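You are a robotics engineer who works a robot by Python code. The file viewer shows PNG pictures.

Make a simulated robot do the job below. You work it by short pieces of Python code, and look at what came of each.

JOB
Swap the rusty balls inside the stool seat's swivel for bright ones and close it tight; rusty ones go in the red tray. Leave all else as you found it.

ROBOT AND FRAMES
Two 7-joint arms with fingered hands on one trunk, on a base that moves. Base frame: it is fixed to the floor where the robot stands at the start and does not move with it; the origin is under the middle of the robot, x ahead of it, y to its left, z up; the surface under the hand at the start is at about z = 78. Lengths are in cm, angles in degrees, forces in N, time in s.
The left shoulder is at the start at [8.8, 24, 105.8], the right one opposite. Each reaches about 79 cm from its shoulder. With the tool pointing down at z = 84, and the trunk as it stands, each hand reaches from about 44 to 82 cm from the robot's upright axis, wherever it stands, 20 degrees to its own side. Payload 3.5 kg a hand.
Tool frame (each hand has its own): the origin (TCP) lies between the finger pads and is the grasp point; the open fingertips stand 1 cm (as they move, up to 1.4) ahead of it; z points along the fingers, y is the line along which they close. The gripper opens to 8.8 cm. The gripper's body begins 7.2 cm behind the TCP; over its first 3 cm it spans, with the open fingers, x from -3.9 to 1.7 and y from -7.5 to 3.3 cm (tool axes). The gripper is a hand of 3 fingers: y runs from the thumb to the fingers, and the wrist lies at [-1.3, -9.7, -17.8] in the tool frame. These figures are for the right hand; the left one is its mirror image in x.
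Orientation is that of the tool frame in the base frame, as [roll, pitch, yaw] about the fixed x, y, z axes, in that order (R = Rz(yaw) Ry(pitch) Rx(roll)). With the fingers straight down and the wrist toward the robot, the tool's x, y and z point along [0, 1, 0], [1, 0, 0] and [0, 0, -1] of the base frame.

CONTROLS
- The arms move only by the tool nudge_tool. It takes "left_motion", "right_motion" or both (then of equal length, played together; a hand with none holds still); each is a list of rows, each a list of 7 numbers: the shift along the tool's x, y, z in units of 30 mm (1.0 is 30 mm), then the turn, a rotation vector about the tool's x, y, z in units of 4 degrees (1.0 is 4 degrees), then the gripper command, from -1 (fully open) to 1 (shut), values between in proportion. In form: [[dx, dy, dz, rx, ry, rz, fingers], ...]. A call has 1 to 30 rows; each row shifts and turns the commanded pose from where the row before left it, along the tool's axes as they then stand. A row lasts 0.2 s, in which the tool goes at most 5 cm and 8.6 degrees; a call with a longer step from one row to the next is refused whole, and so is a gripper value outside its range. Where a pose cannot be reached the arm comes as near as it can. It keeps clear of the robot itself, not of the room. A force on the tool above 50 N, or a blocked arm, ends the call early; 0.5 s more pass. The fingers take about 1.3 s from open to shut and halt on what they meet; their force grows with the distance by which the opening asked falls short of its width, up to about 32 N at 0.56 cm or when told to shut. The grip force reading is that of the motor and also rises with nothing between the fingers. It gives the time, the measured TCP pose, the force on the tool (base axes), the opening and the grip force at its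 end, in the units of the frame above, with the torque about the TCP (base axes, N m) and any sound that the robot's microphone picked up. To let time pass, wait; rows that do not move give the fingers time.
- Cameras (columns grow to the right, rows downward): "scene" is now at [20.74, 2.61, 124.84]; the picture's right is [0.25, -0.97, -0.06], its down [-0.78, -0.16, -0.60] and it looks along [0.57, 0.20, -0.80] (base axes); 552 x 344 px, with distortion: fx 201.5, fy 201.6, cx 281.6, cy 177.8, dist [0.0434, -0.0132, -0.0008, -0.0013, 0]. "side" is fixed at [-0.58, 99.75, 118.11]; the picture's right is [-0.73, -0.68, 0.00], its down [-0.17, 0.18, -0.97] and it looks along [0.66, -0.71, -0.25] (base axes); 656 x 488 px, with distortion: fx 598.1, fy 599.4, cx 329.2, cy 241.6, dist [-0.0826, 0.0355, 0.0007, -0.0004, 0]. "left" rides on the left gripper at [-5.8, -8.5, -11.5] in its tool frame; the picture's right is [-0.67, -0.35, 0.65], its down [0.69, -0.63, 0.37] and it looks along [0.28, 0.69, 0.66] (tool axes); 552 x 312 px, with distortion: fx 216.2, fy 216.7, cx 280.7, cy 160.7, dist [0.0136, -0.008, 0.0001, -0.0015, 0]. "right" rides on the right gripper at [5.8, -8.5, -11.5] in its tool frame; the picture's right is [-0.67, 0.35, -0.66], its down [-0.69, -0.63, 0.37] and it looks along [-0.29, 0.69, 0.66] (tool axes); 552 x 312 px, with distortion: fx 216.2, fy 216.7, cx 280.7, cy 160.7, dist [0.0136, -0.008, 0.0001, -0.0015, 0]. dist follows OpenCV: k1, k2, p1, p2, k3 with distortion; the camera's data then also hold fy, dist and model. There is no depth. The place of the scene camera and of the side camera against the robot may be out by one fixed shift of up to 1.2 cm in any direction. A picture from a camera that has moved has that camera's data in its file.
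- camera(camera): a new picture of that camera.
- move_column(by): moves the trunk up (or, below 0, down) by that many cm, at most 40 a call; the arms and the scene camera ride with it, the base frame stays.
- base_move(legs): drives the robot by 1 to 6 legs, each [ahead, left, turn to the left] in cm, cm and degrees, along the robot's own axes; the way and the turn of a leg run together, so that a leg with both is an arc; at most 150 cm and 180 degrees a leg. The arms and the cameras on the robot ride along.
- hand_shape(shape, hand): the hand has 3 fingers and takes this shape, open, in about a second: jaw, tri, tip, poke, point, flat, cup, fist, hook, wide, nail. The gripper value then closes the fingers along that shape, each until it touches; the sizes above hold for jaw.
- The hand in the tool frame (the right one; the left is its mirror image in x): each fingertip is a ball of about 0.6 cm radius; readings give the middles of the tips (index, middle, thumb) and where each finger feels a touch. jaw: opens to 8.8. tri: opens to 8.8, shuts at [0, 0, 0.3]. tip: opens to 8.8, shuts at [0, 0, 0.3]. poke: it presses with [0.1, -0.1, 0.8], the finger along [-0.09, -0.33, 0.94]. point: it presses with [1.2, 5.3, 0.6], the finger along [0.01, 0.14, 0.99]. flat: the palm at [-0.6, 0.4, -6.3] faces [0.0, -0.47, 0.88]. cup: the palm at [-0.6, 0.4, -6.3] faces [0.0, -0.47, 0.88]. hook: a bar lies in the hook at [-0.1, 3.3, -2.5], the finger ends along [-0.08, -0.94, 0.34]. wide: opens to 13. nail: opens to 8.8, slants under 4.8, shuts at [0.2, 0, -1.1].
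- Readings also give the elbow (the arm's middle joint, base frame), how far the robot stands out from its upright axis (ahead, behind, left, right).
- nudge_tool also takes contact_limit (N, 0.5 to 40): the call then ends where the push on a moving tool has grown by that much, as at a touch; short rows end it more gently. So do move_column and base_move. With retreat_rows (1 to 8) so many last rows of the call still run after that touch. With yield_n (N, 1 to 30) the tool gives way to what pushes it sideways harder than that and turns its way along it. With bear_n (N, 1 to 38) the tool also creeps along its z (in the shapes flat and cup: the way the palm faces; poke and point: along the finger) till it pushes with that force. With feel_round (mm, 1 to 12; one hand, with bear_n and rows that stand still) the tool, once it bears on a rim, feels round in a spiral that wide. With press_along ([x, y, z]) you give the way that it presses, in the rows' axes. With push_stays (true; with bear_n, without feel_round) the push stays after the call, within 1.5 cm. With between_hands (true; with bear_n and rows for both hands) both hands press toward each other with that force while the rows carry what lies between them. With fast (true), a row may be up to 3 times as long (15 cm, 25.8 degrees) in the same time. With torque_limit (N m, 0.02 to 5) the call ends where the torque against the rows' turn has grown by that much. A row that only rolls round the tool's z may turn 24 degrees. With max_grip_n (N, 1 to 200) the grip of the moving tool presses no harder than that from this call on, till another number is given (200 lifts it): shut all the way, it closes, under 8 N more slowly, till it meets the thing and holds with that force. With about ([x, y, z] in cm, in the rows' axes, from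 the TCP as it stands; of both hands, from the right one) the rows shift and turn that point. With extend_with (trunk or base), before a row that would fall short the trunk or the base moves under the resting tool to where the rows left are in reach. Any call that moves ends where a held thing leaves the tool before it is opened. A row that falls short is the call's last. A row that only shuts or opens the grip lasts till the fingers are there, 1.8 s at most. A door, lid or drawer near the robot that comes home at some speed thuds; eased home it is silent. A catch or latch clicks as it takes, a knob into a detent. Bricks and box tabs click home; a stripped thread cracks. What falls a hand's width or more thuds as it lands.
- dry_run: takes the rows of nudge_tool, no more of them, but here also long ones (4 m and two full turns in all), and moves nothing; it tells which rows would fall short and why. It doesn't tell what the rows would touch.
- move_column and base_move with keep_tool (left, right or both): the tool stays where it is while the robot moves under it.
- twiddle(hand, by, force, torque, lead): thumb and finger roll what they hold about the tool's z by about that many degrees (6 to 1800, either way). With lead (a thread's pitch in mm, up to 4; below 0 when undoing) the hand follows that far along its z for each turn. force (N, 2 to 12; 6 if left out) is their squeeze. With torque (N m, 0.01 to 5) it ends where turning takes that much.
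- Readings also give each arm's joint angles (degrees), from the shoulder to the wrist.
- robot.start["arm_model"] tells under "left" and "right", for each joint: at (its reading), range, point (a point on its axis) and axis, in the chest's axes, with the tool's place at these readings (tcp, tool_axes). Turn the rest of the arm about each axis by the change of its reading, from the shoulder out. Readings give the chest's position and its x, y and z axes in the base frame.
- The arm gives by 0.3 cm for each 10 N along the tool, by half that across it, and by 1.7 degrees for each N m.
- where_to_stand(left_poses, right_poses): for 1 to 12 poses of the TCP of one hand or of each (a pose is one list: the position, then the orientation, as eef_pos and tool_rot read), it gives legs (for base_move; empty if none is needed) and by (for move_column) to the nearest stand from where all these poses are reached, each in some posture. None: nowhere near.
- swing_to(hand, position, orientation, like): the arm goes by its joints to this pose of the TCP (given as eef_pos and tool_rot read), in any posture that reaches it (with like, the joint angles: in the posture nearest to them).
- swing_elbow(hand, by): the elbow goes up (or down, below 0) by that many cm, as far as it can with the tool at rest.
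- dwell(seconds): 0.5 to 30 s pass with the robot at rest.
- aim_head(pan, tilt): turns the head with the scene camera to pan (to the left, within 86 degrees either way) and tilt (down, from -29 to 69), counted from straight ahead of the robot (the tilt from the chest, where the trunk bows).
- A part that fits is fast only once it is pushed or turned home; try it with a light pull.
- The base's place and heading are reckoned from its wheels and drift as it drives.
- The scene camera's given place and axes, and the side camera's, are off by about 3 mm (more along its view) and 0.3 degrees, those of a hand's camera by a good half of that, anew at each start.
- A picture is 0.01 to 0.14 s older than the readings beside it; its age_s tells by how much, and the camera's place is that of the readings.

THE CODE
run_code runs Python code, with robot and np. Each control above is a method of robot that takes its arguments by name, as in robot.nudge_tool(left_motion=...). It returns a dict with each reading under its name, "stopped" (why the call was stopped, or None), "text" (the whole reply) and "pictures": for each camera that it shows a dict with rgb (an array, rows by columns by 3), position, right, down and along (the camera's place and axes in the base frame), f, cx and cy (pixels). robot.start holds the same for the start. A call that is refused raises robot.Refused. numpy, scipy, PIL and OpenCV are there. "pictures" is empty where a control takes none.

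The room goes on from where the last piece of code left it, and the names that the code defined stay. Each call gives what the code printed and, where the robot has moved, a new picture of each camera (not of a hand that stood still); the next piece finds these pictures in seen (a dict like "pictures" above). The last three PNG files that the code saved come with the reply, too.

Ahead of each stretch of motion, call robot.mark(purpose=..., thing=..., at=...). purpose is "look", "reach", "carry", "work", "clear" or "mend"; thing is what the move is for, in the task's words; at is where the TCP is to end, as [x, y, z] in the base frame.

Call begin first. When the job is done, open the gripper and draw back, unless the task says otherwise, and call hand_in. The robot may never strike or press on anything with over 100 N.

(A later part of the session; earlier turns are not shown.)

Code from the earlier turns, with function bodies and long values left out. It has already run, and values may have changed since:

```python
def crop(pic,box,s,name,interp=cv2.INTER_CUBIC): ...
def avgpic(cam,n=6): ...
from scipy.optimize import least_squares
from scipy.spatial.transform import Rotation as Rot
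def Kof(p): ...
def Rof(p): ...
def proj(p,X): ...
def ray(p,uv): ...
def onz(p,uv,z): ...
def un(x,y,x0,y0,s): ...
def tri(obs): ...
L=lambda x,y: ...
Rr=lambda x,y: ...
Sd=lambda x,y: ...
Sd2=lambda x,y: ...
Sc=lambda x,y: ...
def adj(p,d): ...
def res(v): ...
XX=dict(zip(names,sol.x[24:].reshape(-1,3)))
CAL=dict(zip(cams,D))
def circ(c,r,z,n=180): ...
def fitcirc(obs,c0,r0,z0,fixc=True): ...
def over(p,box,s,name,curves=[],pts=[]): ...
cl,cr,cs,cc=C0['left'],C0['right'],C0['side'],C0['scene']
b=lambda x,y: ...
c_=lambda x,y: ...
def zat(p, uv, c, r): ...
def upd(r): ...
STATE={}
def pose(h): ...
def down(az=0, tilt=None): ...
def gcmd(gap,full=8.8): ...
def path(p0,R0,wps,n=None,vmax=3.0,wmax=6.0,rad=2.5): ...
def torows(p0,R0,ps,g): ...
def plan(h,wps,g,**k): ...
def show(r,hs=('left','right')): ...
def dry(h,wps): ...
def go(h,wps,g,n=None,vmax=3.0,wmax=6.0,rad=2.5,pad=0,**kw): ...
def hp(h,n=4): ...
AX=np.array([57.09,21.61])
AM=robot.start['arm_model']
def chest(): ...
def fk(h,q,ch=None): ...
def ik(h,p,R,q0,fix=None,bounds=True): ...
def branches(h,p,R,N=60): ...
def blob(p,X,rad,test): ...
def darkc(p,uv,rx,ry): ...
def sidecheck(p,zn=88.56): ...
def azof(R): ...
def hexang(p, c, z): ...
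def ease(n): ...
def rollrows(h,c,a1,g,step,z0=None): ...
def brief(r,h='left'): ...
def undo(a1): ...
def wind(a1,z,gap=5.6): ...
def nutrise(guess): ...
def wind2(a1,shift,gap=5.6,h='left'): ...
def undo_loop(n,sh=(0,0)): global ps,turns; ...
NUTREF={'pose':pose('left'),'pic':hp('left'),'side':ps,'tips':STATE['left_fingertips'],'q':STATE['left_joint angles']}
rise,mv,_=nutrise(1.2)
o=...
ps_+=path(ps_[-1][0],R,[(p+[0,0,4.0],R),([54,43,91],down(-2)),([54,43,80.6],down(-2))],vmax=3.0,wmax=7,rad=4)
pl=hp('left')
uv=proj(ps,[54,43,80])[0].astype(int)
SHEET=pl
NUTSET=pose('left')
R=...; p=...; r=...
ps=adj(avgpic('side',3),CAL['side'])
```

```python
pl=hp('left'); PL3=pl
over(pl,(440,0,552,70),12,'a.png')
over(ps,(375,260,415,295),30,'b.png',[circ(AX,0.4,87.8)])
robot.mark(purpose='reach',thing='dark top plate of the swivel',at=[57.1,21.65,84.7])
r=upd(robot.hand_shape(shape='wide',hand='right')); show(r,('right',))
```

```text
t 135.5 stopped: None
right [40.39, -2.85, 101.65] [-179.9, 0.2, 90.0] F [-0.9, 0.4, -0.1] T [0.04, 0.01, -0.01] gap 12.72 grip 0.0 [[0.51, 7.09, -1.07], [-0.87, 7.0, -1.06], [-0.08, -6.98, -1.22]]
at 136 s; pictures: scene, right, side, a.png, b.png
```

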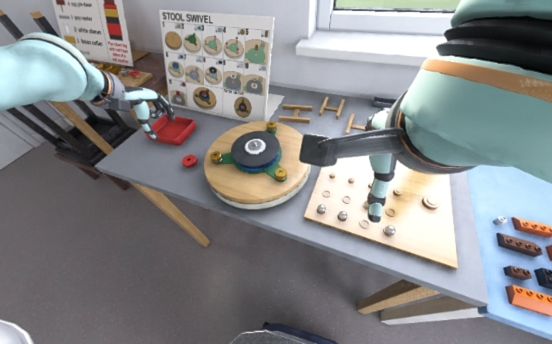

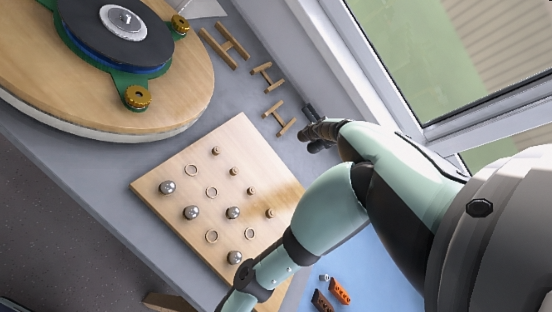

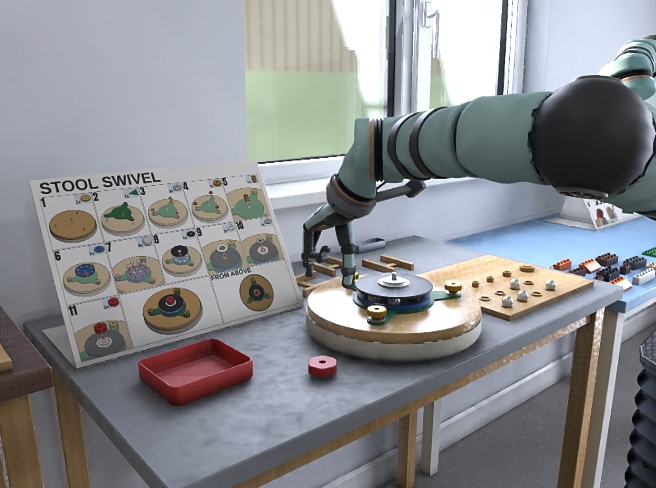

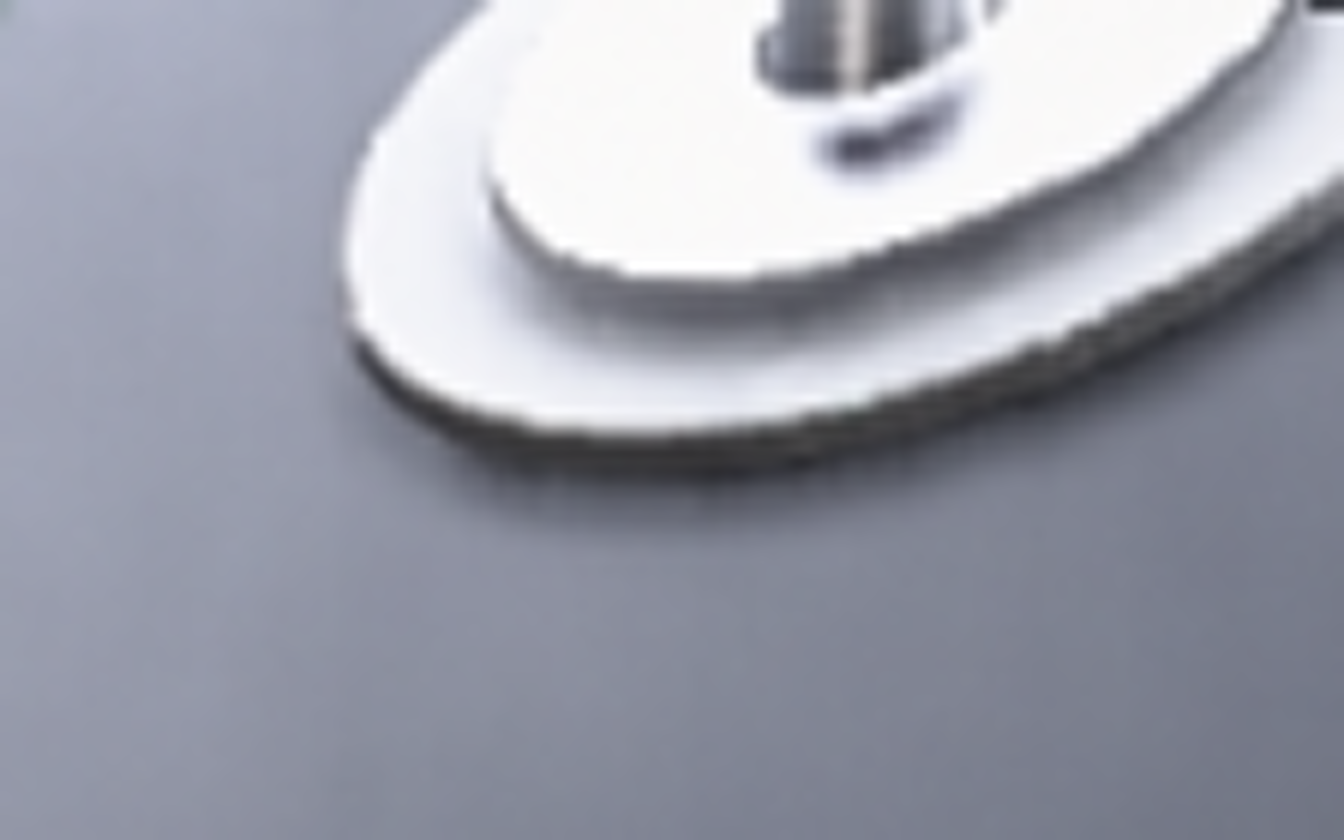

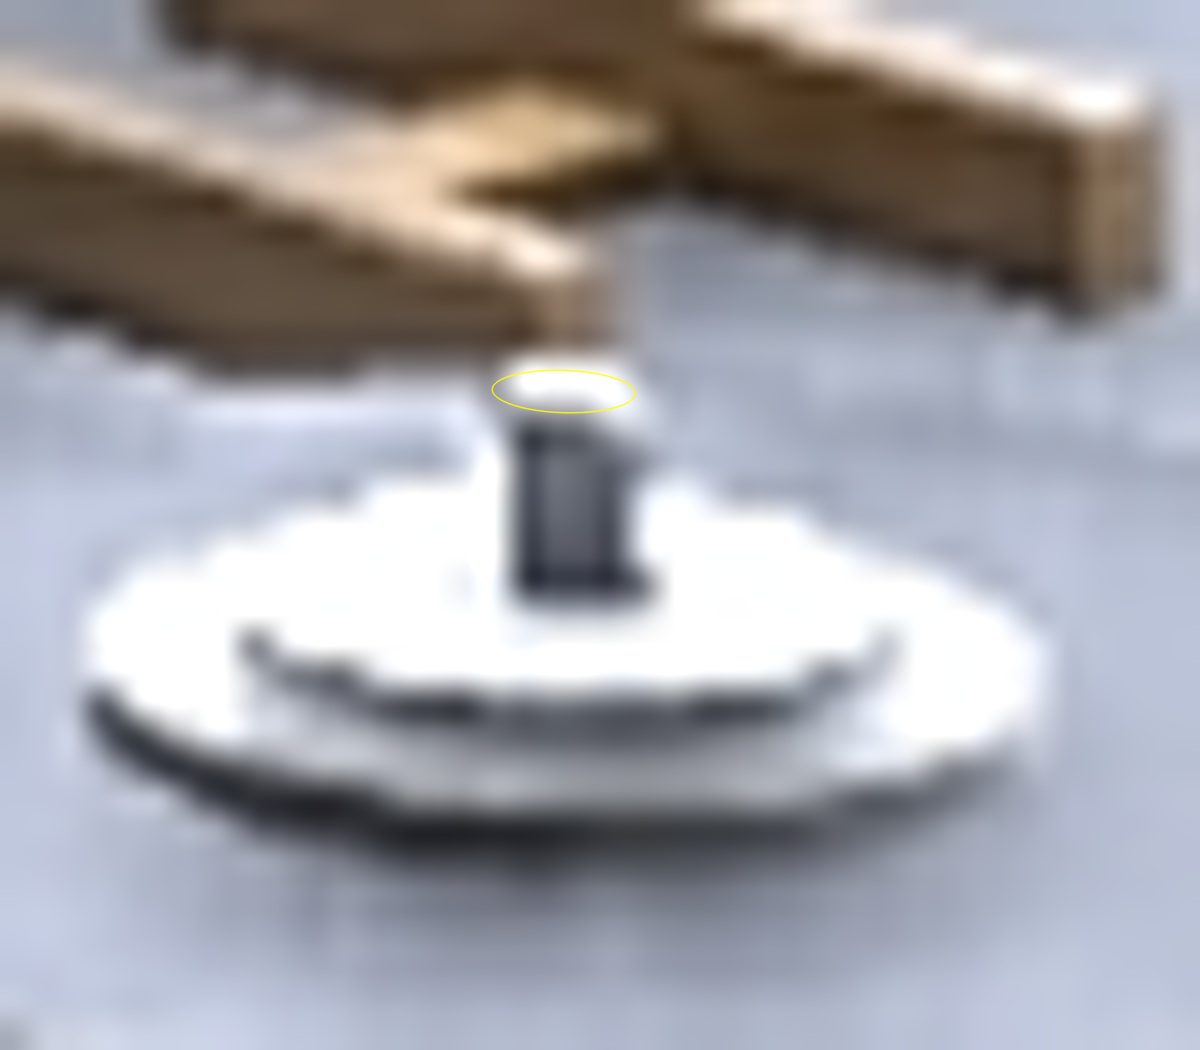

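```python
AZP=33; DP=down(AZP); xt=DP.apply([1,0,0]); yt=DP.apply([0,1,0])
T0=np.r_[57.1,21.63,88.0]-2.8*xt
print(T0,dry('right',[(T0+[-2,-3,8],DP),(T0,DP),(T0-[0,0,3.7],DP),(T0-[0,0,3.7]+2*xt,DP),(T0+[0,0,5],DP),([62,-8,92],down(20)),([58,-30,88],down(5))]))
robot.mark(purpose='reach',thing='dark top plate of the swivel',at=[float(x) for x in T0-[0,0,3.4]])
r=go('right',[(T0+[0,0,7],DP),(T0,DP)],-1,rad=4)
print(STATE['right_joint angles'])
pr=hp('right'); PR1=pr; ps=adj(avgpic('side',3),CAL['side'])
over(pr,(100,80,400,312),5,'a.png',[circ(AX,6.55,85.87),circ(AX,2.72,86.25),circ(AX,1.8,86.55),circ(AX,.4,87.85)],[XX['yfar'],XX['yleft']])
over(ps,(335,200,465,330),10,'b.png')
```

```text
[58.62 19.28 88.  ] every row is in reach
right fingertips at the last pose, as now bent (base frame): [[64.9, -29.1, 89.2], [64.9, -30.5, 89.1], [50.9, -30.9, 89.2]]
t 139.6 stopped: None
right [58.46, 18.93, 88.25] [179.9, -0.1, 123.0] F [-0.8, 0.8, 0.3] T [0.01, -0.01, -0.01] gap 12.99 grip 0.0 [[0.51, 7.18, -1.21], [-0.99, 7.1, -1.13], [0.06, -7.1, -1.28]]
  | right joints allow a turn about the tool's z of: [30.0, -10.0]
[112.0, 10.7, -84.1, 61.3, -125.7, 64.9, -147.3]
at 140 s; pictures: scene, right, side, a.png, b.png
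```

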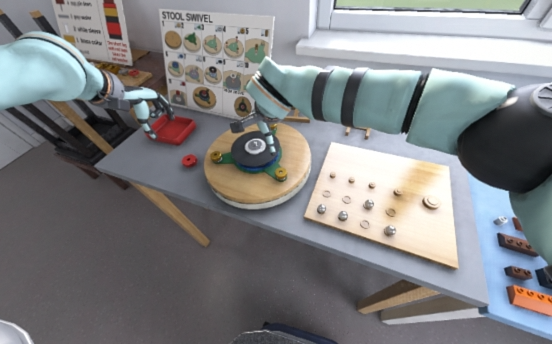

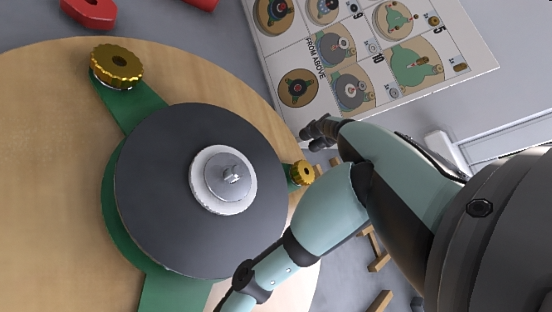

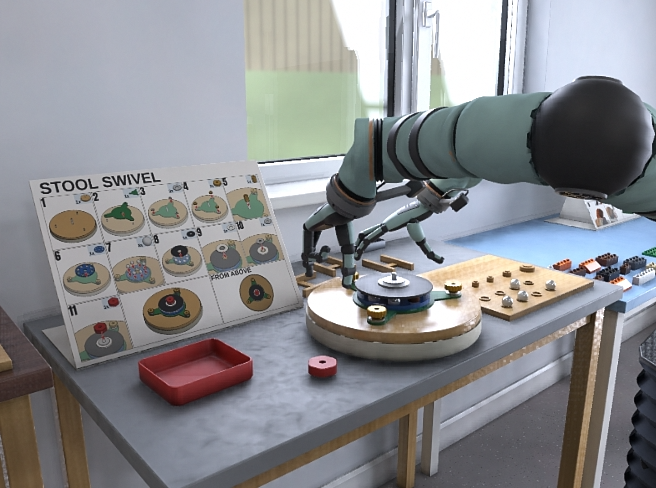

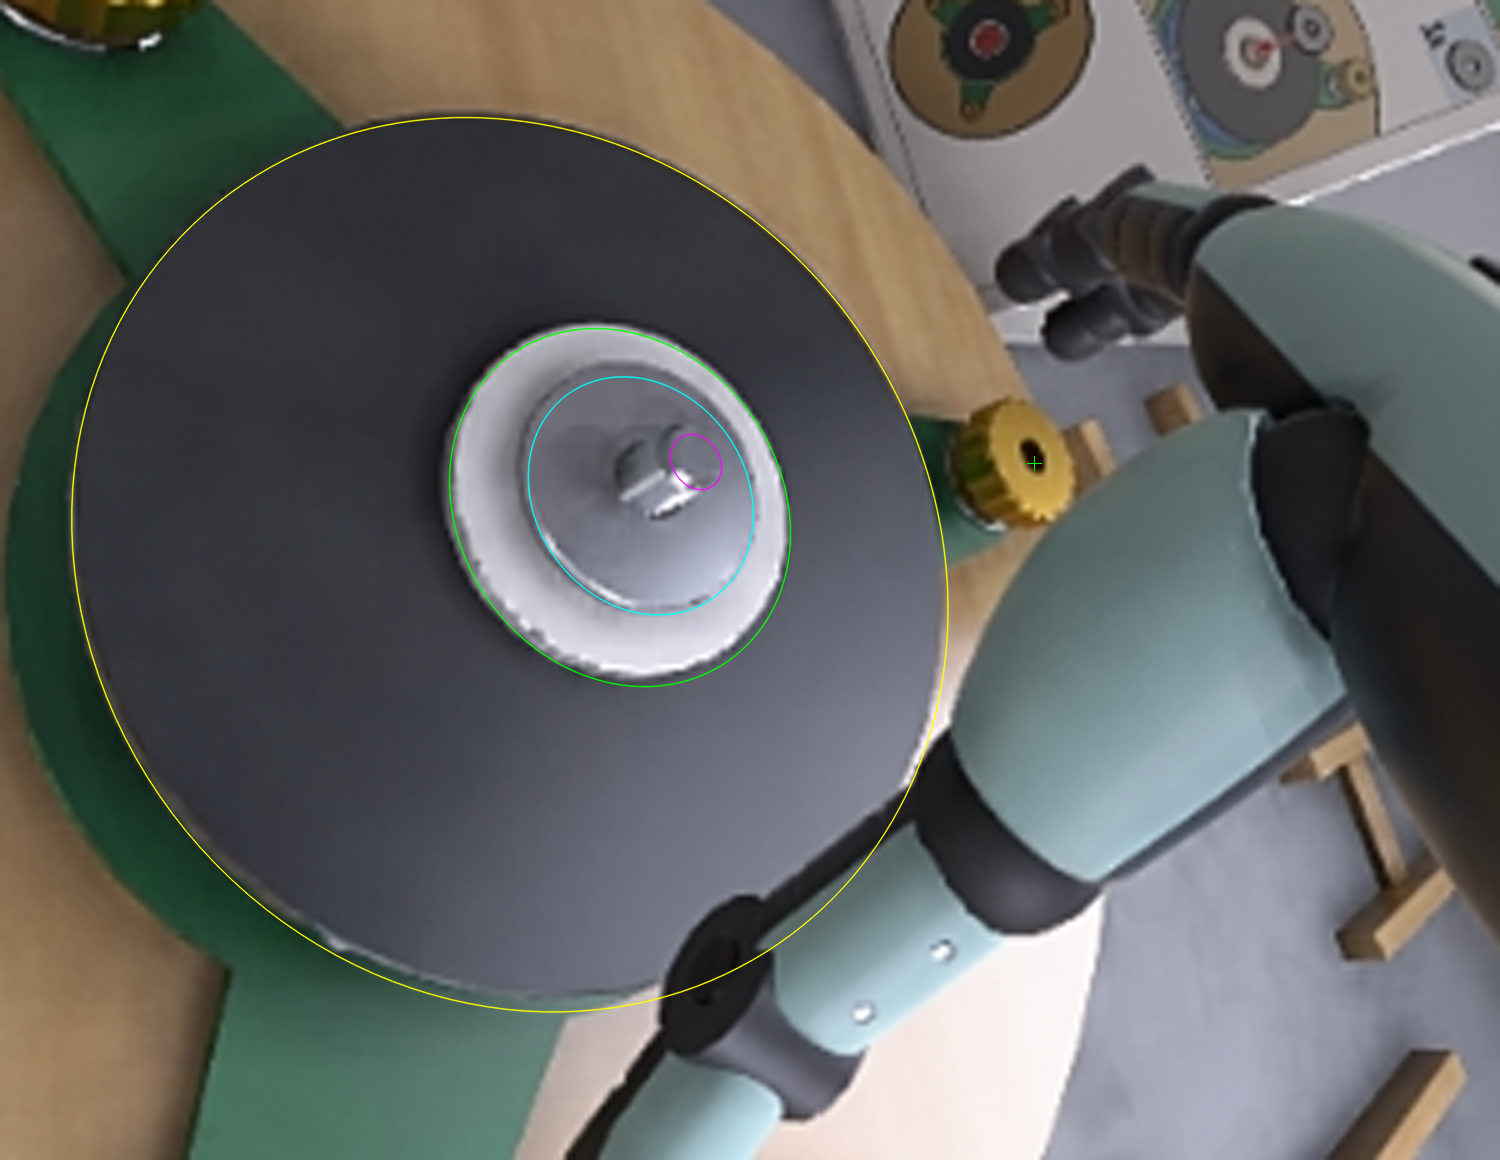

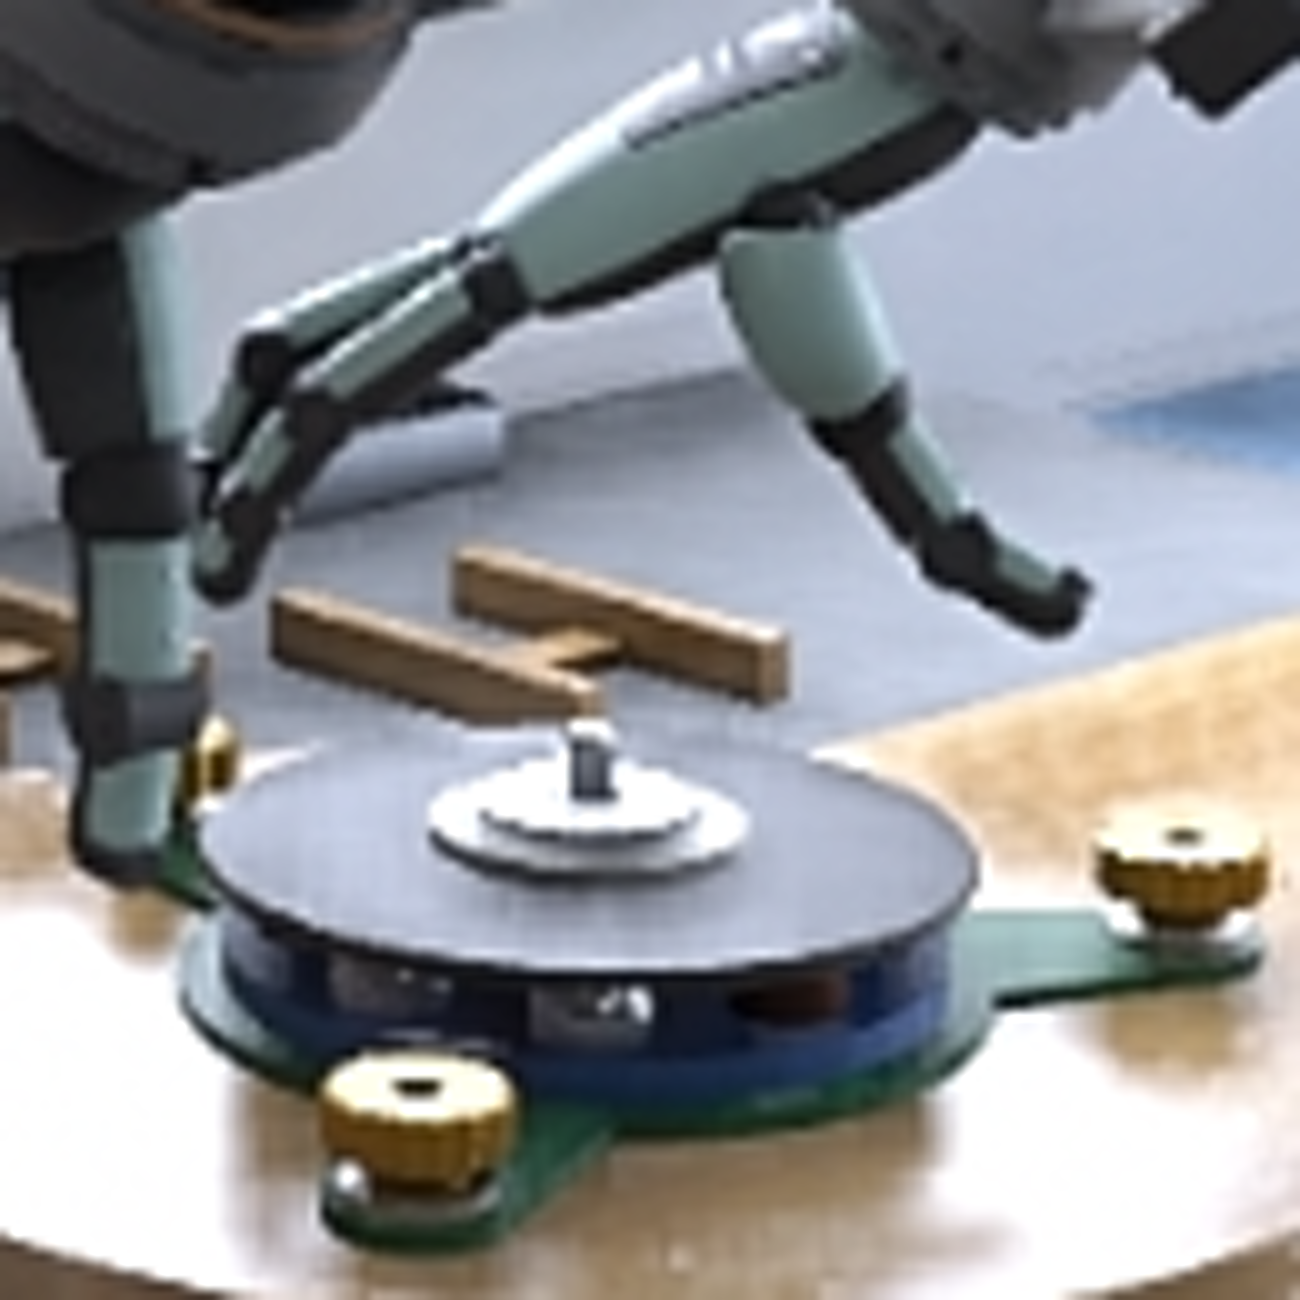

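```python
def side_R(h,az,beta):
    return down(az)*Rot.from_euler('y',(-beta if h=='left' else beta),degrees=True)
def vpose(h,c,az,beta,w=3.0,clear=0.0,rp=6.53):
    """TCP pose with both fingertips at the rim of a disc with tip-centre level c[2]"""
    R=side_R(h,az,beta); u=down(az).apply([1,0,0])*(1 if h=='left' else -1)
    d=np.sqrt((rp+0.58)**2-w*w)+clear
    return np.array(c,float)+u*d-R.apply([0,0,0.3]),R
for h in ('left','right'): print(h,side_R(h,0,25).apply([0,0,1]))
def lst(P): return [float(x) for x in P[0]]+[float(x) for x in P[1].as_euler('xyz',degrees=True)]
cc2=adj(avgpic('scene',3),CAL['scene'])
over(cs,(335,225,425,285),14,'a.png')
over(cr,(190,15,330,145),9,'b.png')
for az in (0,10,20):
  for beta in (25,35):
    Lp=[lst(vpose('left',c,az,beta)) for c in ([57.1,21.6,85.4],[57.1,21.6,91],[78.5,-5.6,79.4],[78.5,-5.6,88])]
    Rp=[lst(vpose('right',c,az,beta)) for c in ([57.1,21.6,85.4],[57.1,21.6,91],[78.5,-5.6,79.4],[78.5,-5.6,88])]
    r=robot.where_to_stand(left_poses=Lp,right_poses=Rp); print(az,beta,r['text'][:300].replace('\n',' | '))
```

```text
left [ 0.   -0.42 -0.91]
right [ 0.    0.42 -0.91]
0 25 legs: [[7.5, -7.5, 0.0]] | by: -10.0
0 35 legs: [[7.5, -7.5, 0.0]] | by: -10.0
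10 25 legs: [[7.5, 0.0, 0.0]] | by: -10.0
10 35 legs: [[7.5, -7.5, 0.0]] | by: -10.0
20 25 legs: [[7.5, -7.5, 0.0]] | by: -10.0
20 35 legs: [[7.5, -15.0, 0.0]] | by: -10.0
at 140 s; pictures: scene, side, a.png, b.png
```

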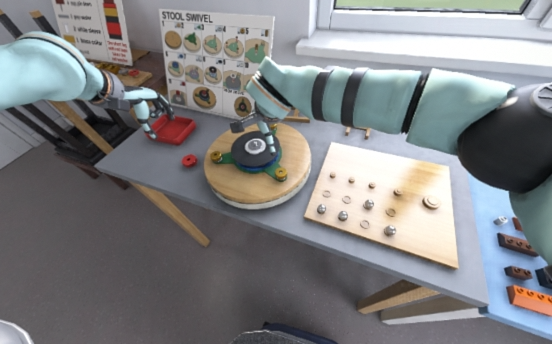

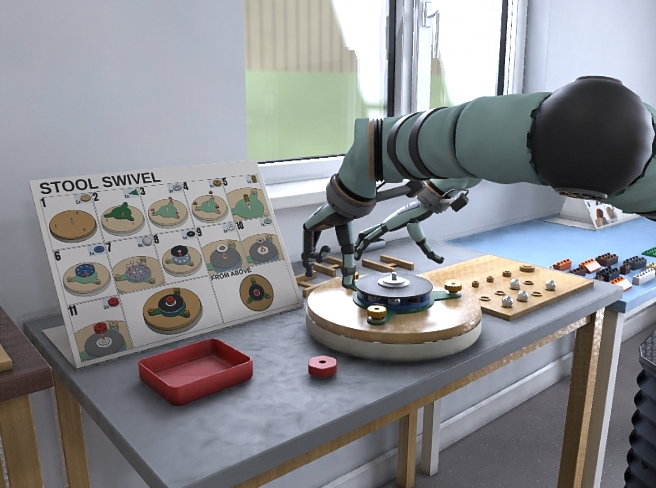

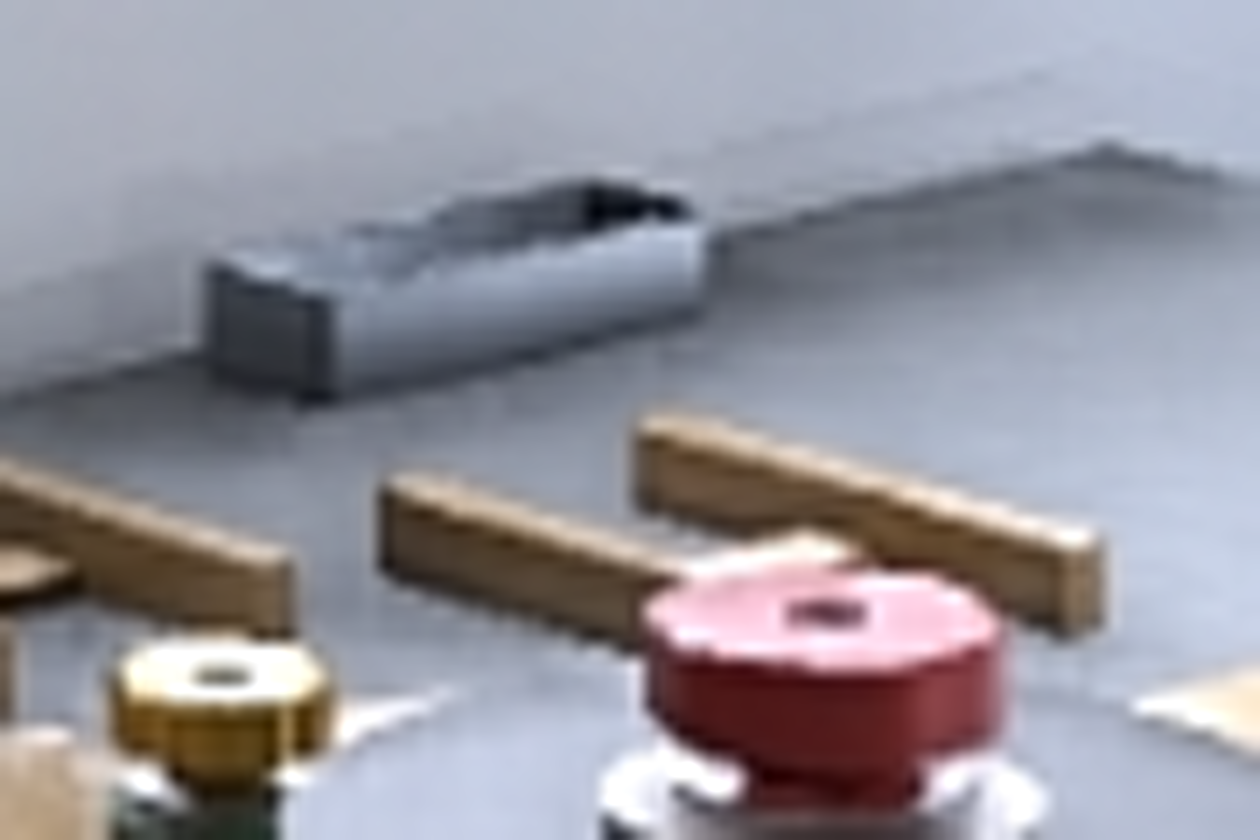

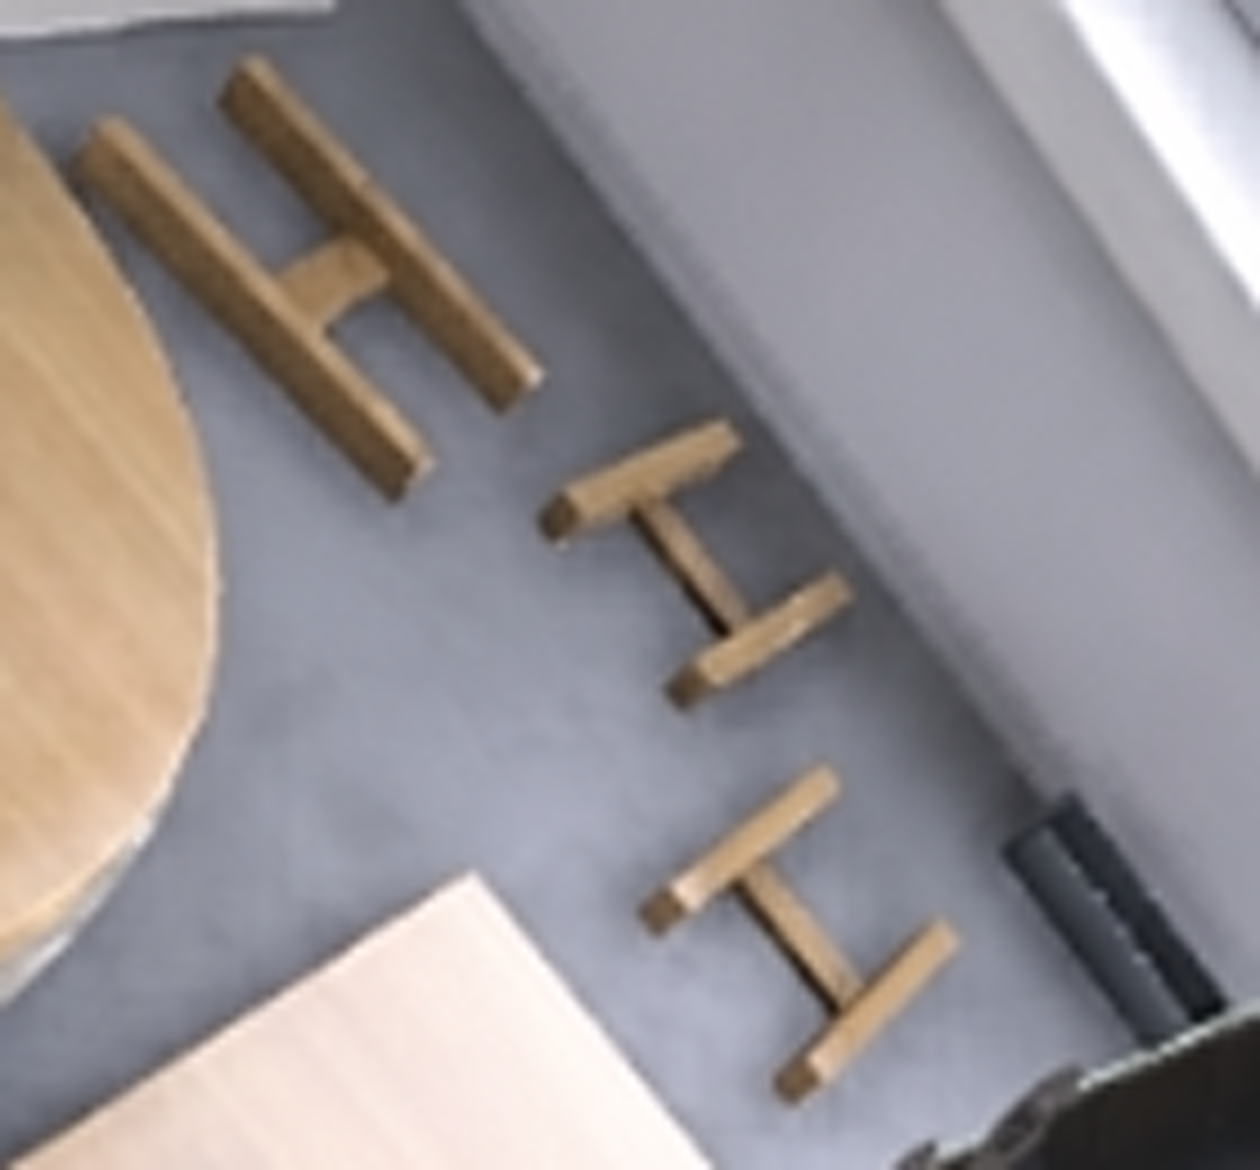

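```python
a=lambda x,y:un(x,y,335,225,14); b=lambda x,y:un(x,y,190,15,9)
H3={'Lfar':tri([(cs,a(415,480)),(cr,b(828,775))]),'Rfar':tri([(cs,a(665,420)),(cr,b(948,930))]),'Rnear':tri([(cs,a(1085,543)),(cr,b(812,1068))])}
print(H3,onz(cr,b(678,900),H3['Rnear'][2]),'H2',tri([(cs,a(275,560)),(cr,b(697,672))]))
def wts(Lp=None,Rp=None):
    kw={}
    if Lp: kw['left_poses']=[lst(x) for x in Lp]
    if Rp: kw['right_poses']=[lst(x) for x in Rp]
    return robot.where_to_stand(**kw)['text'].replace('\n',' | ')
for az in (-10,0,10,20):
  for beta in (20,30):
    S=[57.1,21.6,85.4]; H=[77.3,-5.4,79.3]
    print(az,beta,'swivel',wts([vpose('left',S,az,beta)],[vpose('right',S,az,beta)]),'|| L rest',wts([vpose('left',H,az,beta)]),'|| R rest',wts(None,[vpose('right',H,az,beta)]))
print(STATE['stands out'])
```

```text
{'Lfar': array([83.81, -3.18, 79.83]), 'Rfar': array([83.28, -9.19, 79.73]), 'Rnear': array([73.71, -7.94, 79.69])} [74.42 -2.12 79.69] H2 [82.57  1.73 79.67]
-10 20 swivel legs: [] | by: -10.0 || L rest legs: [[7.5, -7.5, 0.0]] | by: -10.0 || R rest legs: [[7.5, 0.0, 0.0]] | by: -10.0
-10 30 swivel legs: [] | by: 0.0 || L rest legs: [[7.5, -7.5, 0.0]] | by: -10.0 || R rest legs: [[7.5, 0.0, 0.0]] | by: -10.0
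0 20 swivel legs: [] | by: -10.0 || L rest legs: [[7.5, 0.0, 0.0]] | by: -10.0 || R rest legs: [[7.5, 0.0, 0.0]] | by: -10.0
0 30 swivel legs: [] | by: 0.0 || L rest legs: [[7.5, 0.0, 0.0]] | by: -10.0 || R rest legs: [[7.5, 0.0, 0.0]] | by: -10.0
10 20 swivel legs: [] | by: -10.0 || L rest legs: [[7.5, 0.0, 0.0]] | by: -10.0 || R rest legs: [[7.5, 0.0, 0.0]] | by: -10.0
10 30 swivel legs: [] | by: -10.0 || L rest legs: [[15.0, 0.0, 0.0]] | by: 0.0 || R rest legs: [[7.5, 0.0, 0.0]] | by: -10.0
20 20 swivel legs: [] | by: -10.0 || L rest legs: [[15.0, 0.0, 0.0]] | by: 0.0 || R rest legs: [[15.0, 0.0, 0.0]] | by: -10.0
20 30 swivel legs: [] | by: -10.0 || L rest legs: [[15.0, 0.0, 0.0]] | by: 0.0 || R rest legs: [[15.0, 0.0, 0.0]] | by: -10.0
[66.2, 23.4, 59.6, 30.6]
at 140 s; pictures: scene, side
```

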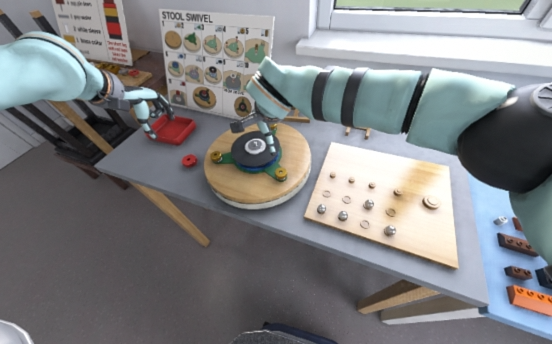

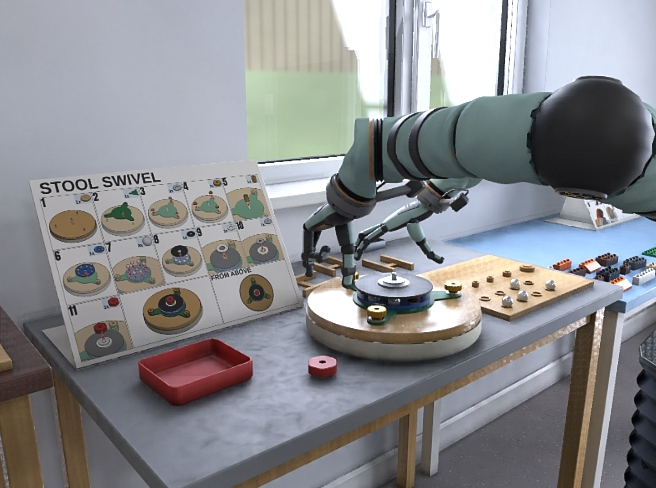

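```python
over(cc,(180,240,500,344),4.5,'a.png')
over(cs,(500,270,656,488),5,'b.png')
over(cr,(0,230,220,312),6,'c.png')
```

```text
at 140 s; pictures: a.png, b.png, c.png
```

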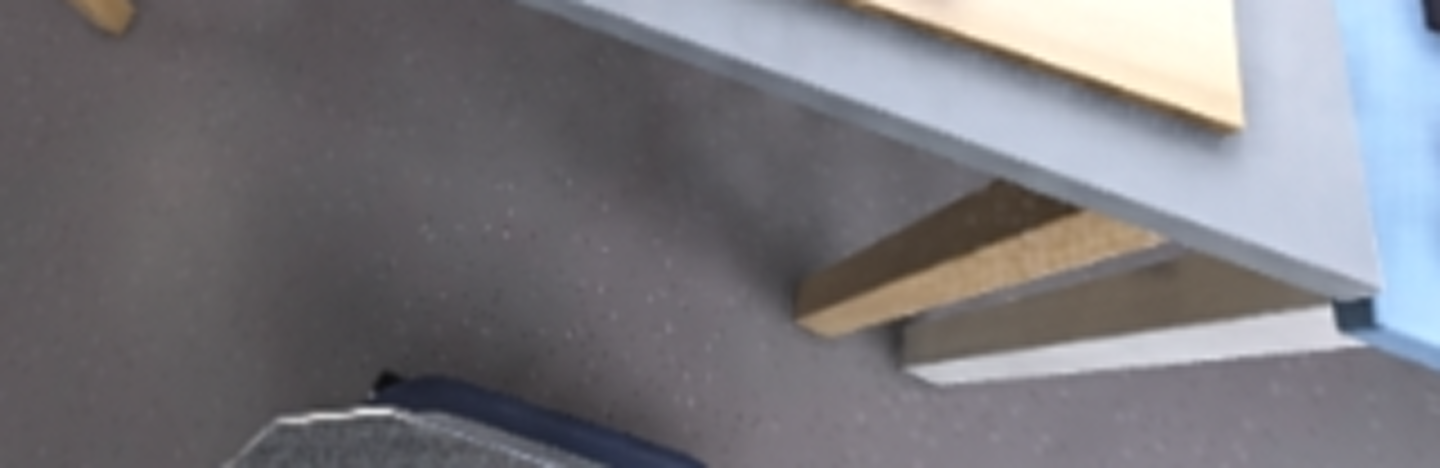

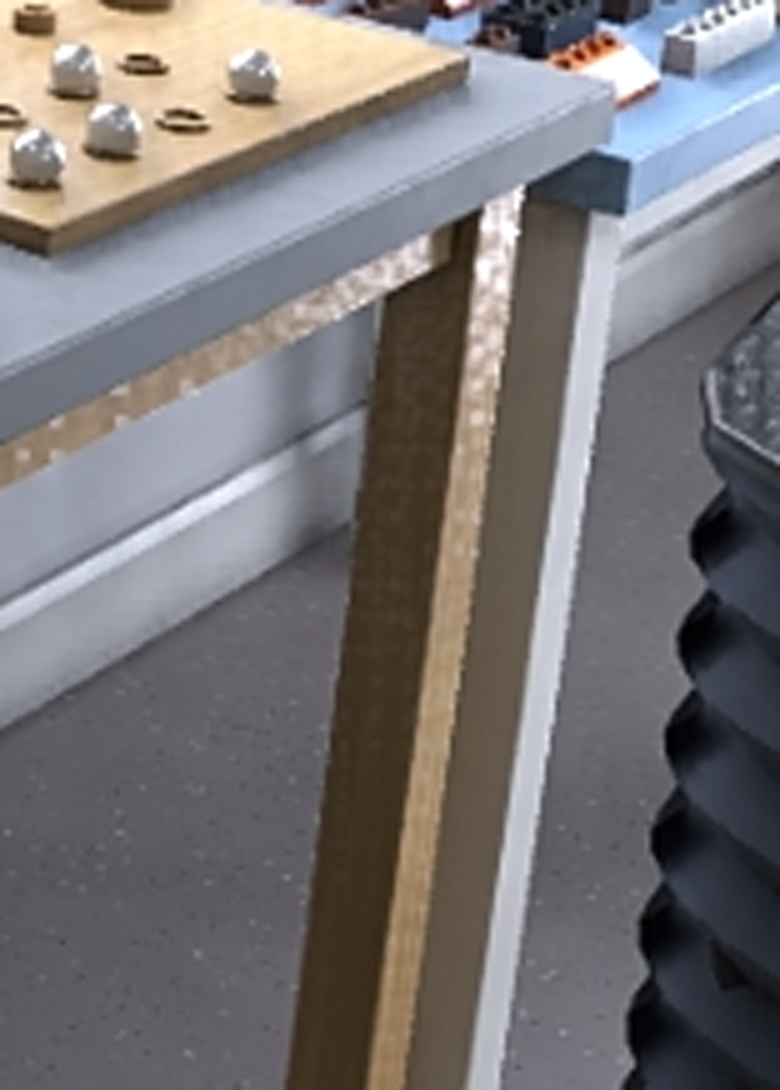

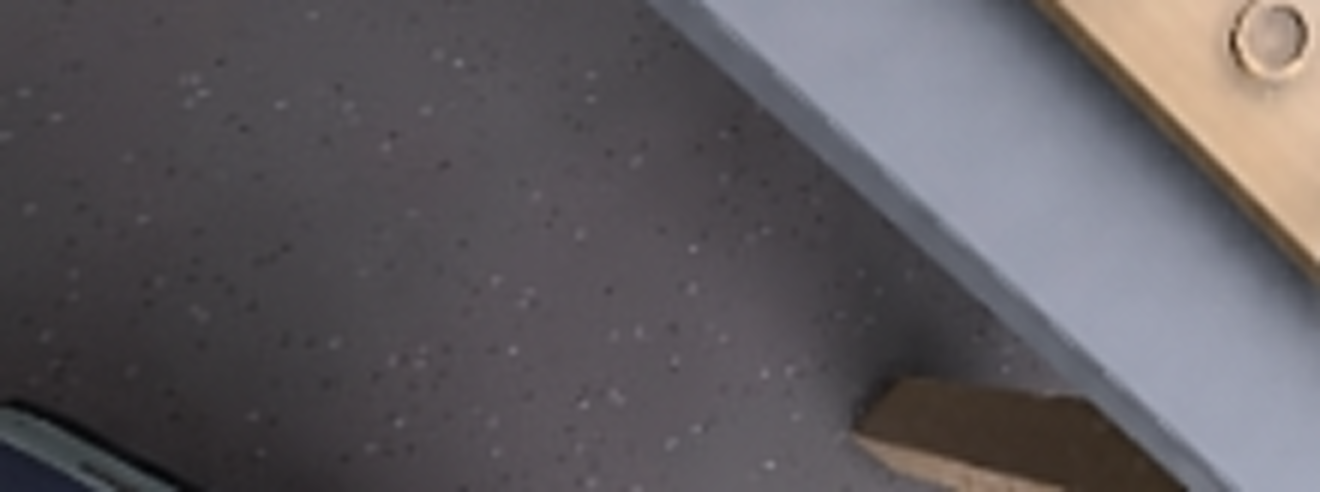

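```python
a=lambda x,y:un(x,y,180,240,4.5); b=lambda x,y:un(x,y,500,270,5); c_=lambda x,y:un(x,y,0,230,6)
print('leg',onz(cc,a(795,320),0),onz(cc,a(830,337),0),onz(cr,c_(855,430),0),'leg2',onz(cc,a(905,372),0))
for z in (10,20,30): print('base',z,onz(cc,a(420,376),z),onz(cc,a(700,460),z),onz(cr,c_(20,400),z),onz(cr,c_(180,485),z))
print('waist',tri([(cc,a(390,410)),(cs,b(705,385))]),onz(cc,a(390,410),80),onz(cc,a(600,465),80))
ch0=chest()
def ikc(h,P,q0,ch):
    rg=np.array(AM[h]['range']); mid=rg.mean(1); hw=(rg[:,1]-rg[:,0])/2
    def f(q):
        a,b,pts=fk(h,q,ch); return np.r_[a-P[0],np.degrees((P[1].inv()*b).as_rotvec())*.3,0.03*((q-mid)/hw)**3]
    s=least_squares(f,np.clip(q0,rg[:,0]+1e-3,rg[:,1]-1e-3),bounds=(rg[:,0],rg[:,1]))
    return s.x,np.linalg.norm(s.fun[:6]),fk(h,s.x,ch)[2][3]
qL=np.array([79,72,-60,114,81,-83,86.]); qR=np.array(STATE['right_joint angles'])
for dx,dy in ((10,0),(13,0),(13,-3)):
  ch=(ch0[0]+[dx,dy,0],ch0[1])
  for az,beta in ((0,25),(10,25)):
    print('--',dx,dy,az,beta)
    for nm,c in (('swivel',[57.1,21.6,85.4]),('rest',[77.8,-5.5,79.4])):
        for h,q0 in (('left',qL),('right',qR)):
            q,e,el=ikc(h,vpose(h,c,az,beta),q0,ch); print(nm,h,q.round(0),round(e,2),el.round(0))
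```

```text
leg [ 37.17 -23.46   0.  ] [ 36.54 -27.13   0.  ] [ 37.46 -23.57   0.  ] leg2 [ 35.38 -34.72   0.  ]
base 10 [21.95 14.62 10.  ] [ 22.46 -13.06  10.  ] [22.76 11.11 10.  ] [22.74  3.48 10.  ]
base 20 [21.89 13.57 20.  ] [ 22.36 -11.68  20.  ] [23.63 10.3  20.  ] [23.62  3.41 20.  ]
base 30 [21.84 12.52 30.  ] [ 22.26 -10.3   30.  ] [24.5   9.49 30.  ] [24.49  3.34 30.  ]
waist [20.36  8.03 80.67] [20.3  8.1 80. ] [20.71  0.1  80.  ]
-- 10 0 0 25
swivel left [ 15.  85.  -6. 127.  85. -54.  69.] 0.0 [ 24.  54. 102.]
swivel right [ 124.   22. -105.  105. -147.   63.  -55.] 0.0 [ 49. -18. 117.]
rest left [ 72.  28. -47.  72.  61. -66.  78.] 0.0 [47. 29. 93.]
rest right [  95.   53.  -96.   80. -117.   29. -114.] 0.0 [ 48. -37. 107.]
-- 10 0 10 25
swivel left [ 11.  81.  -1. 133.  75. -64.  89.] 0.0 [ 23.  54. 100.]
swivel right [ 118.   26. -101.  103. -146.   56.  -69.] 0.0 [ 50. -21. 114.]
rest left [ 67.  24. -41.  79.  50. -78.  94.] 0.0 [46. 28. 91.]
rest right [  90.   50.  -87.   70.  -93.   32. -153.] 0.0 [ 48. -37. 104.]
-- 13 0 0 25
swivel left [  3.  93.   1. 132.  81. -45.  72.] 0.0 [ 25.  54. 106.]
swivel right [ 127.   20. -106.  110. -149.   67.  -50.] 0.0 [ 52. -17. 118.]
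rest left [ 67.  29. -44.  82.  58. -72.  84.] 0.0 [49. 31. 91.]
rest right [  92.   57.  -92.   89. -129.   34. -106.] 0.0 [ 49. -40. 106.]
-- 13 0 10 25
swivel left [  2. 113.  -8. 139.  50. -33. 114.] 0.0 [ 27.  52. 116.]
swivel right [ 119.   25. -101.  108. -150.   60.  -64.] 0.0 [ 53. -20. 115.]
rest left [ 62.  24. -38.  87.  49. -84.  97.] 0.0 [47. 29. 89.]
rest right [  94.   55.  -94.   80.  -99.   26. -138.] 0.0 [ 50. -38. 107.]
-- 13 -3 0 25
swivel left [ 14. 116. -24. 129.  78. -14.  68.] 0.0 [ 27.  48. 117.]
swivel right [ 128.   15. -105.  104. -145.   65.  -51.] 0.0 [ 51. -17. 118.]
rest left [ 65.  33. -42.  85.  60. -71.  81.] 0.0 [48. 30. 91.]
rest right [  93.   53.  -92.   88. -132.   36. -102.] 0.0 [ 50. -41. 106.]
-- 13 -3 10 25
swivel left [ 28. 118. -39. 137.  46. -23. 110.] 0.0 [ 26.  48. 118.]
swivel right [ 122.   20. -102.  102. -146.   58.  -63.] 0.0 [ 52. -20. 115.]
rest left [ 59.  27. -36.  90.  50. -84.  94.] 0.0 [47. 28. 88.]
rest right [  96.   51.  -97.   80. -104.   26. -130.] 0.0 [ 51. -39. 107.]
at 140 s; pictures: none, as the robot has not moved
```

```python
for dx,dy in ((0,0),(4,0),(7,0)):
  ch=(ch0[0]+[dx,dy,0],ch0[1])
  for az,beta in ((0,25),(8,25),(8,32)):
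    print('--',dx,dy,az,beta)
    for nm,c in (('swivel',[57.1,21.6,85.4]),('rest',[77.3,-5.5,79.4])):
        for h,q0 in (('left',qL),('right',qR)):
            q,e,el=ikc(h,vpose(h,c,az,beta),q0,ch); print(nm,h,q.round(0),round(e,2),el.round(0))
for c in ([57.1,21.6,85.4],[77.3,-5.5,79.4]):
    print(dry('right',[(np.array(c)+[0,-8,9],side_R('right',8,25)),vpose('right',c,8,25)]))
```

```text
-- 0 0 0 25
swivel left [ 43.  74. -25. 106.  90. -61.  61.] 0.0 [22. 51. 99.]
swivel right [ 118.   21. -104.   84. -135.   51.  -74.] 0.0 [ 40. -19. 113.]
rest left [ 96.  11. -83.  11. 118. -40.  32.] 0.48 [ 40.  16. 101.]
rest right [  90.   30.  -76.   31.  -89.   41. -170.] 0.0 [ 40. -27. 101.]
-- 0 0 8 25
swivel left [ 42.  77. -26. 112.  81. -61.  77.] 0.0 [ 21.  51. 100.]
swivel right [ 115.   23. -101.   81. -129.   44.  -86.] 0.0 [ 41. -20. 112.]
rest left [ 88.  16. -54.  31.  68. -49.  64.] 0.0 [40. 20. 99.]
rest right [  89.   32.  -76.   35.  -90.   39. -172.] 1.99 [ 40. -28. 101.]
-- 0 0 8 32
swivel left [ 36.  76. -21. 110.  84. -55.  72.] 0.0 [20. 51. 99.]
swivel right [ 110.   26.  -97.   83. -135.   41.  -81.] 0.0 [ 41. -22. 110.]
rest left [ 84.  18. -51.  36.  69. -45.  63.] 0.0 [40. 22. 97.]
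rest right [  86.   33.  -69.   37.  -90.   38. -172.] 2.58 [ 40. -29. 100.]
-- 4 0 0 25
swivel left [ 34.  79. -20. 115.  88. -58.  65.] 0.0 [ 23.  52. 100.]
swivel right [ 120.   22. -104.   93. -141.   56.  -65.] 0.0 [ 44. -19. 115.]
rest left [ 81.  22. -50.  49.  68. -55.  63.] 0.0 [43. 25. 97.]
rest right [  93.   43.  -90.   58.  -95.   32. -143.] 0.0 [ 43. -33. 104.]
-- 4 0 8 25
swivel left [ 30.  77. -15. 120.  79. -65.  80.] 0.0 [22. 52. 99.]
swivel right [ 116.   25. -101.   91. -138.   50.  -77.] 0.0 [ 44. -20. 113.]
rest left [ 78.  23. -49.  57.  58. -61.  81.] 0.0 [43. 26. 95.]
rest right [  87.   38.  -75.   46.  -90.   42. -172.] 0.05 [ 43. -32. 101.]
-- 4 0 8 32
swivel left [ 25.  77. -12. 119.  82. -56.  75.] 0.0 [21. 52. 99.]
swivel right [ 110.   28.  -96.   93. -145.   47.  -73.] 0.0 [ 45. -23. 110.]
rest left [ 75.  24. -46.  59.  58. -55.  79.] 0.0 [42. 27. 94.]
rest right [  83.   39.  -68.   48.  -90.   41. -172.] 0.72 [ 43. -33. 100.]
-- 7 0 0 25
swivel left [ 25.  81. -13. 121.  87. -58.  67.] 0.0 [ 24.  53. 101.]
swivel right [ 122.   22. -105.   99. -144.   60.  -60.] 0.0 [ 47. -18. 116.]
rest left [ 76.  26. -49.  63.  64. -61.  73.] 0.0 [45. 28. 95.]
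rest right [  95.   49.  -96.   71. -105.   28. -125.] 0.0 [ 46. -35. 106.]
-- 7 0 8 25
swivel left [ 21.  79.  -8. 126.  78. -65.  83.] 0.0 [23. 53. 99.]
swivel right [ 117.   25. -101.   97. -143.   54.  -71.] 0.0 [ 47. -21. 114.]
rest left [ 73.  25. -45.  69.  54. -69.  87.] 0.0 [44. 28. 93.]
rest right [  89.   46.  -84.   62.  -91.   35. -157.] 0.0 [ 46. -35. 103.]
-- 7 0 8 32
swivel left [ 16.  80.  -6. 124.  80. -54.  78.] 0.0 [ 21.  53. 100.]
swivel right [ 110.   29.  -96.  100. -150.   52.  -68.] 0.0 [ 48. -23. 111.]
rest left [ 69.  25. -41.  71.  53. -63.  85.] 0.0 [43. 29. 92.]
rest right [  82.   45.  -72.   59.  -88.   37. -166.] 0.0 [ 45. -36. 100.]
every row is in reach
right fingertips at the last pose, as now bent (base frame): [[65.0, 16.2, 86.9], [65.2, 14.9, 86.2], [51.1, 13.7, 86.8]]
right hand would fall short: row 1, 2 (row 1: joint 7 at its end (1 is at the shoulder); short by 4.5 cm and 4.0 degrees; the last pose is in reach with the trunk moved by -10.0 cm; with extend_with the robot looks for a place from which the rows are in reach)
right fingertips at the last pose, as now bent (base frame): [[85.2, -10.9, 80.8], [85.4, -12.2, 80.2], [71.2, -13.4, 80.7]]
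at 140 s; pictures: scene, side
```

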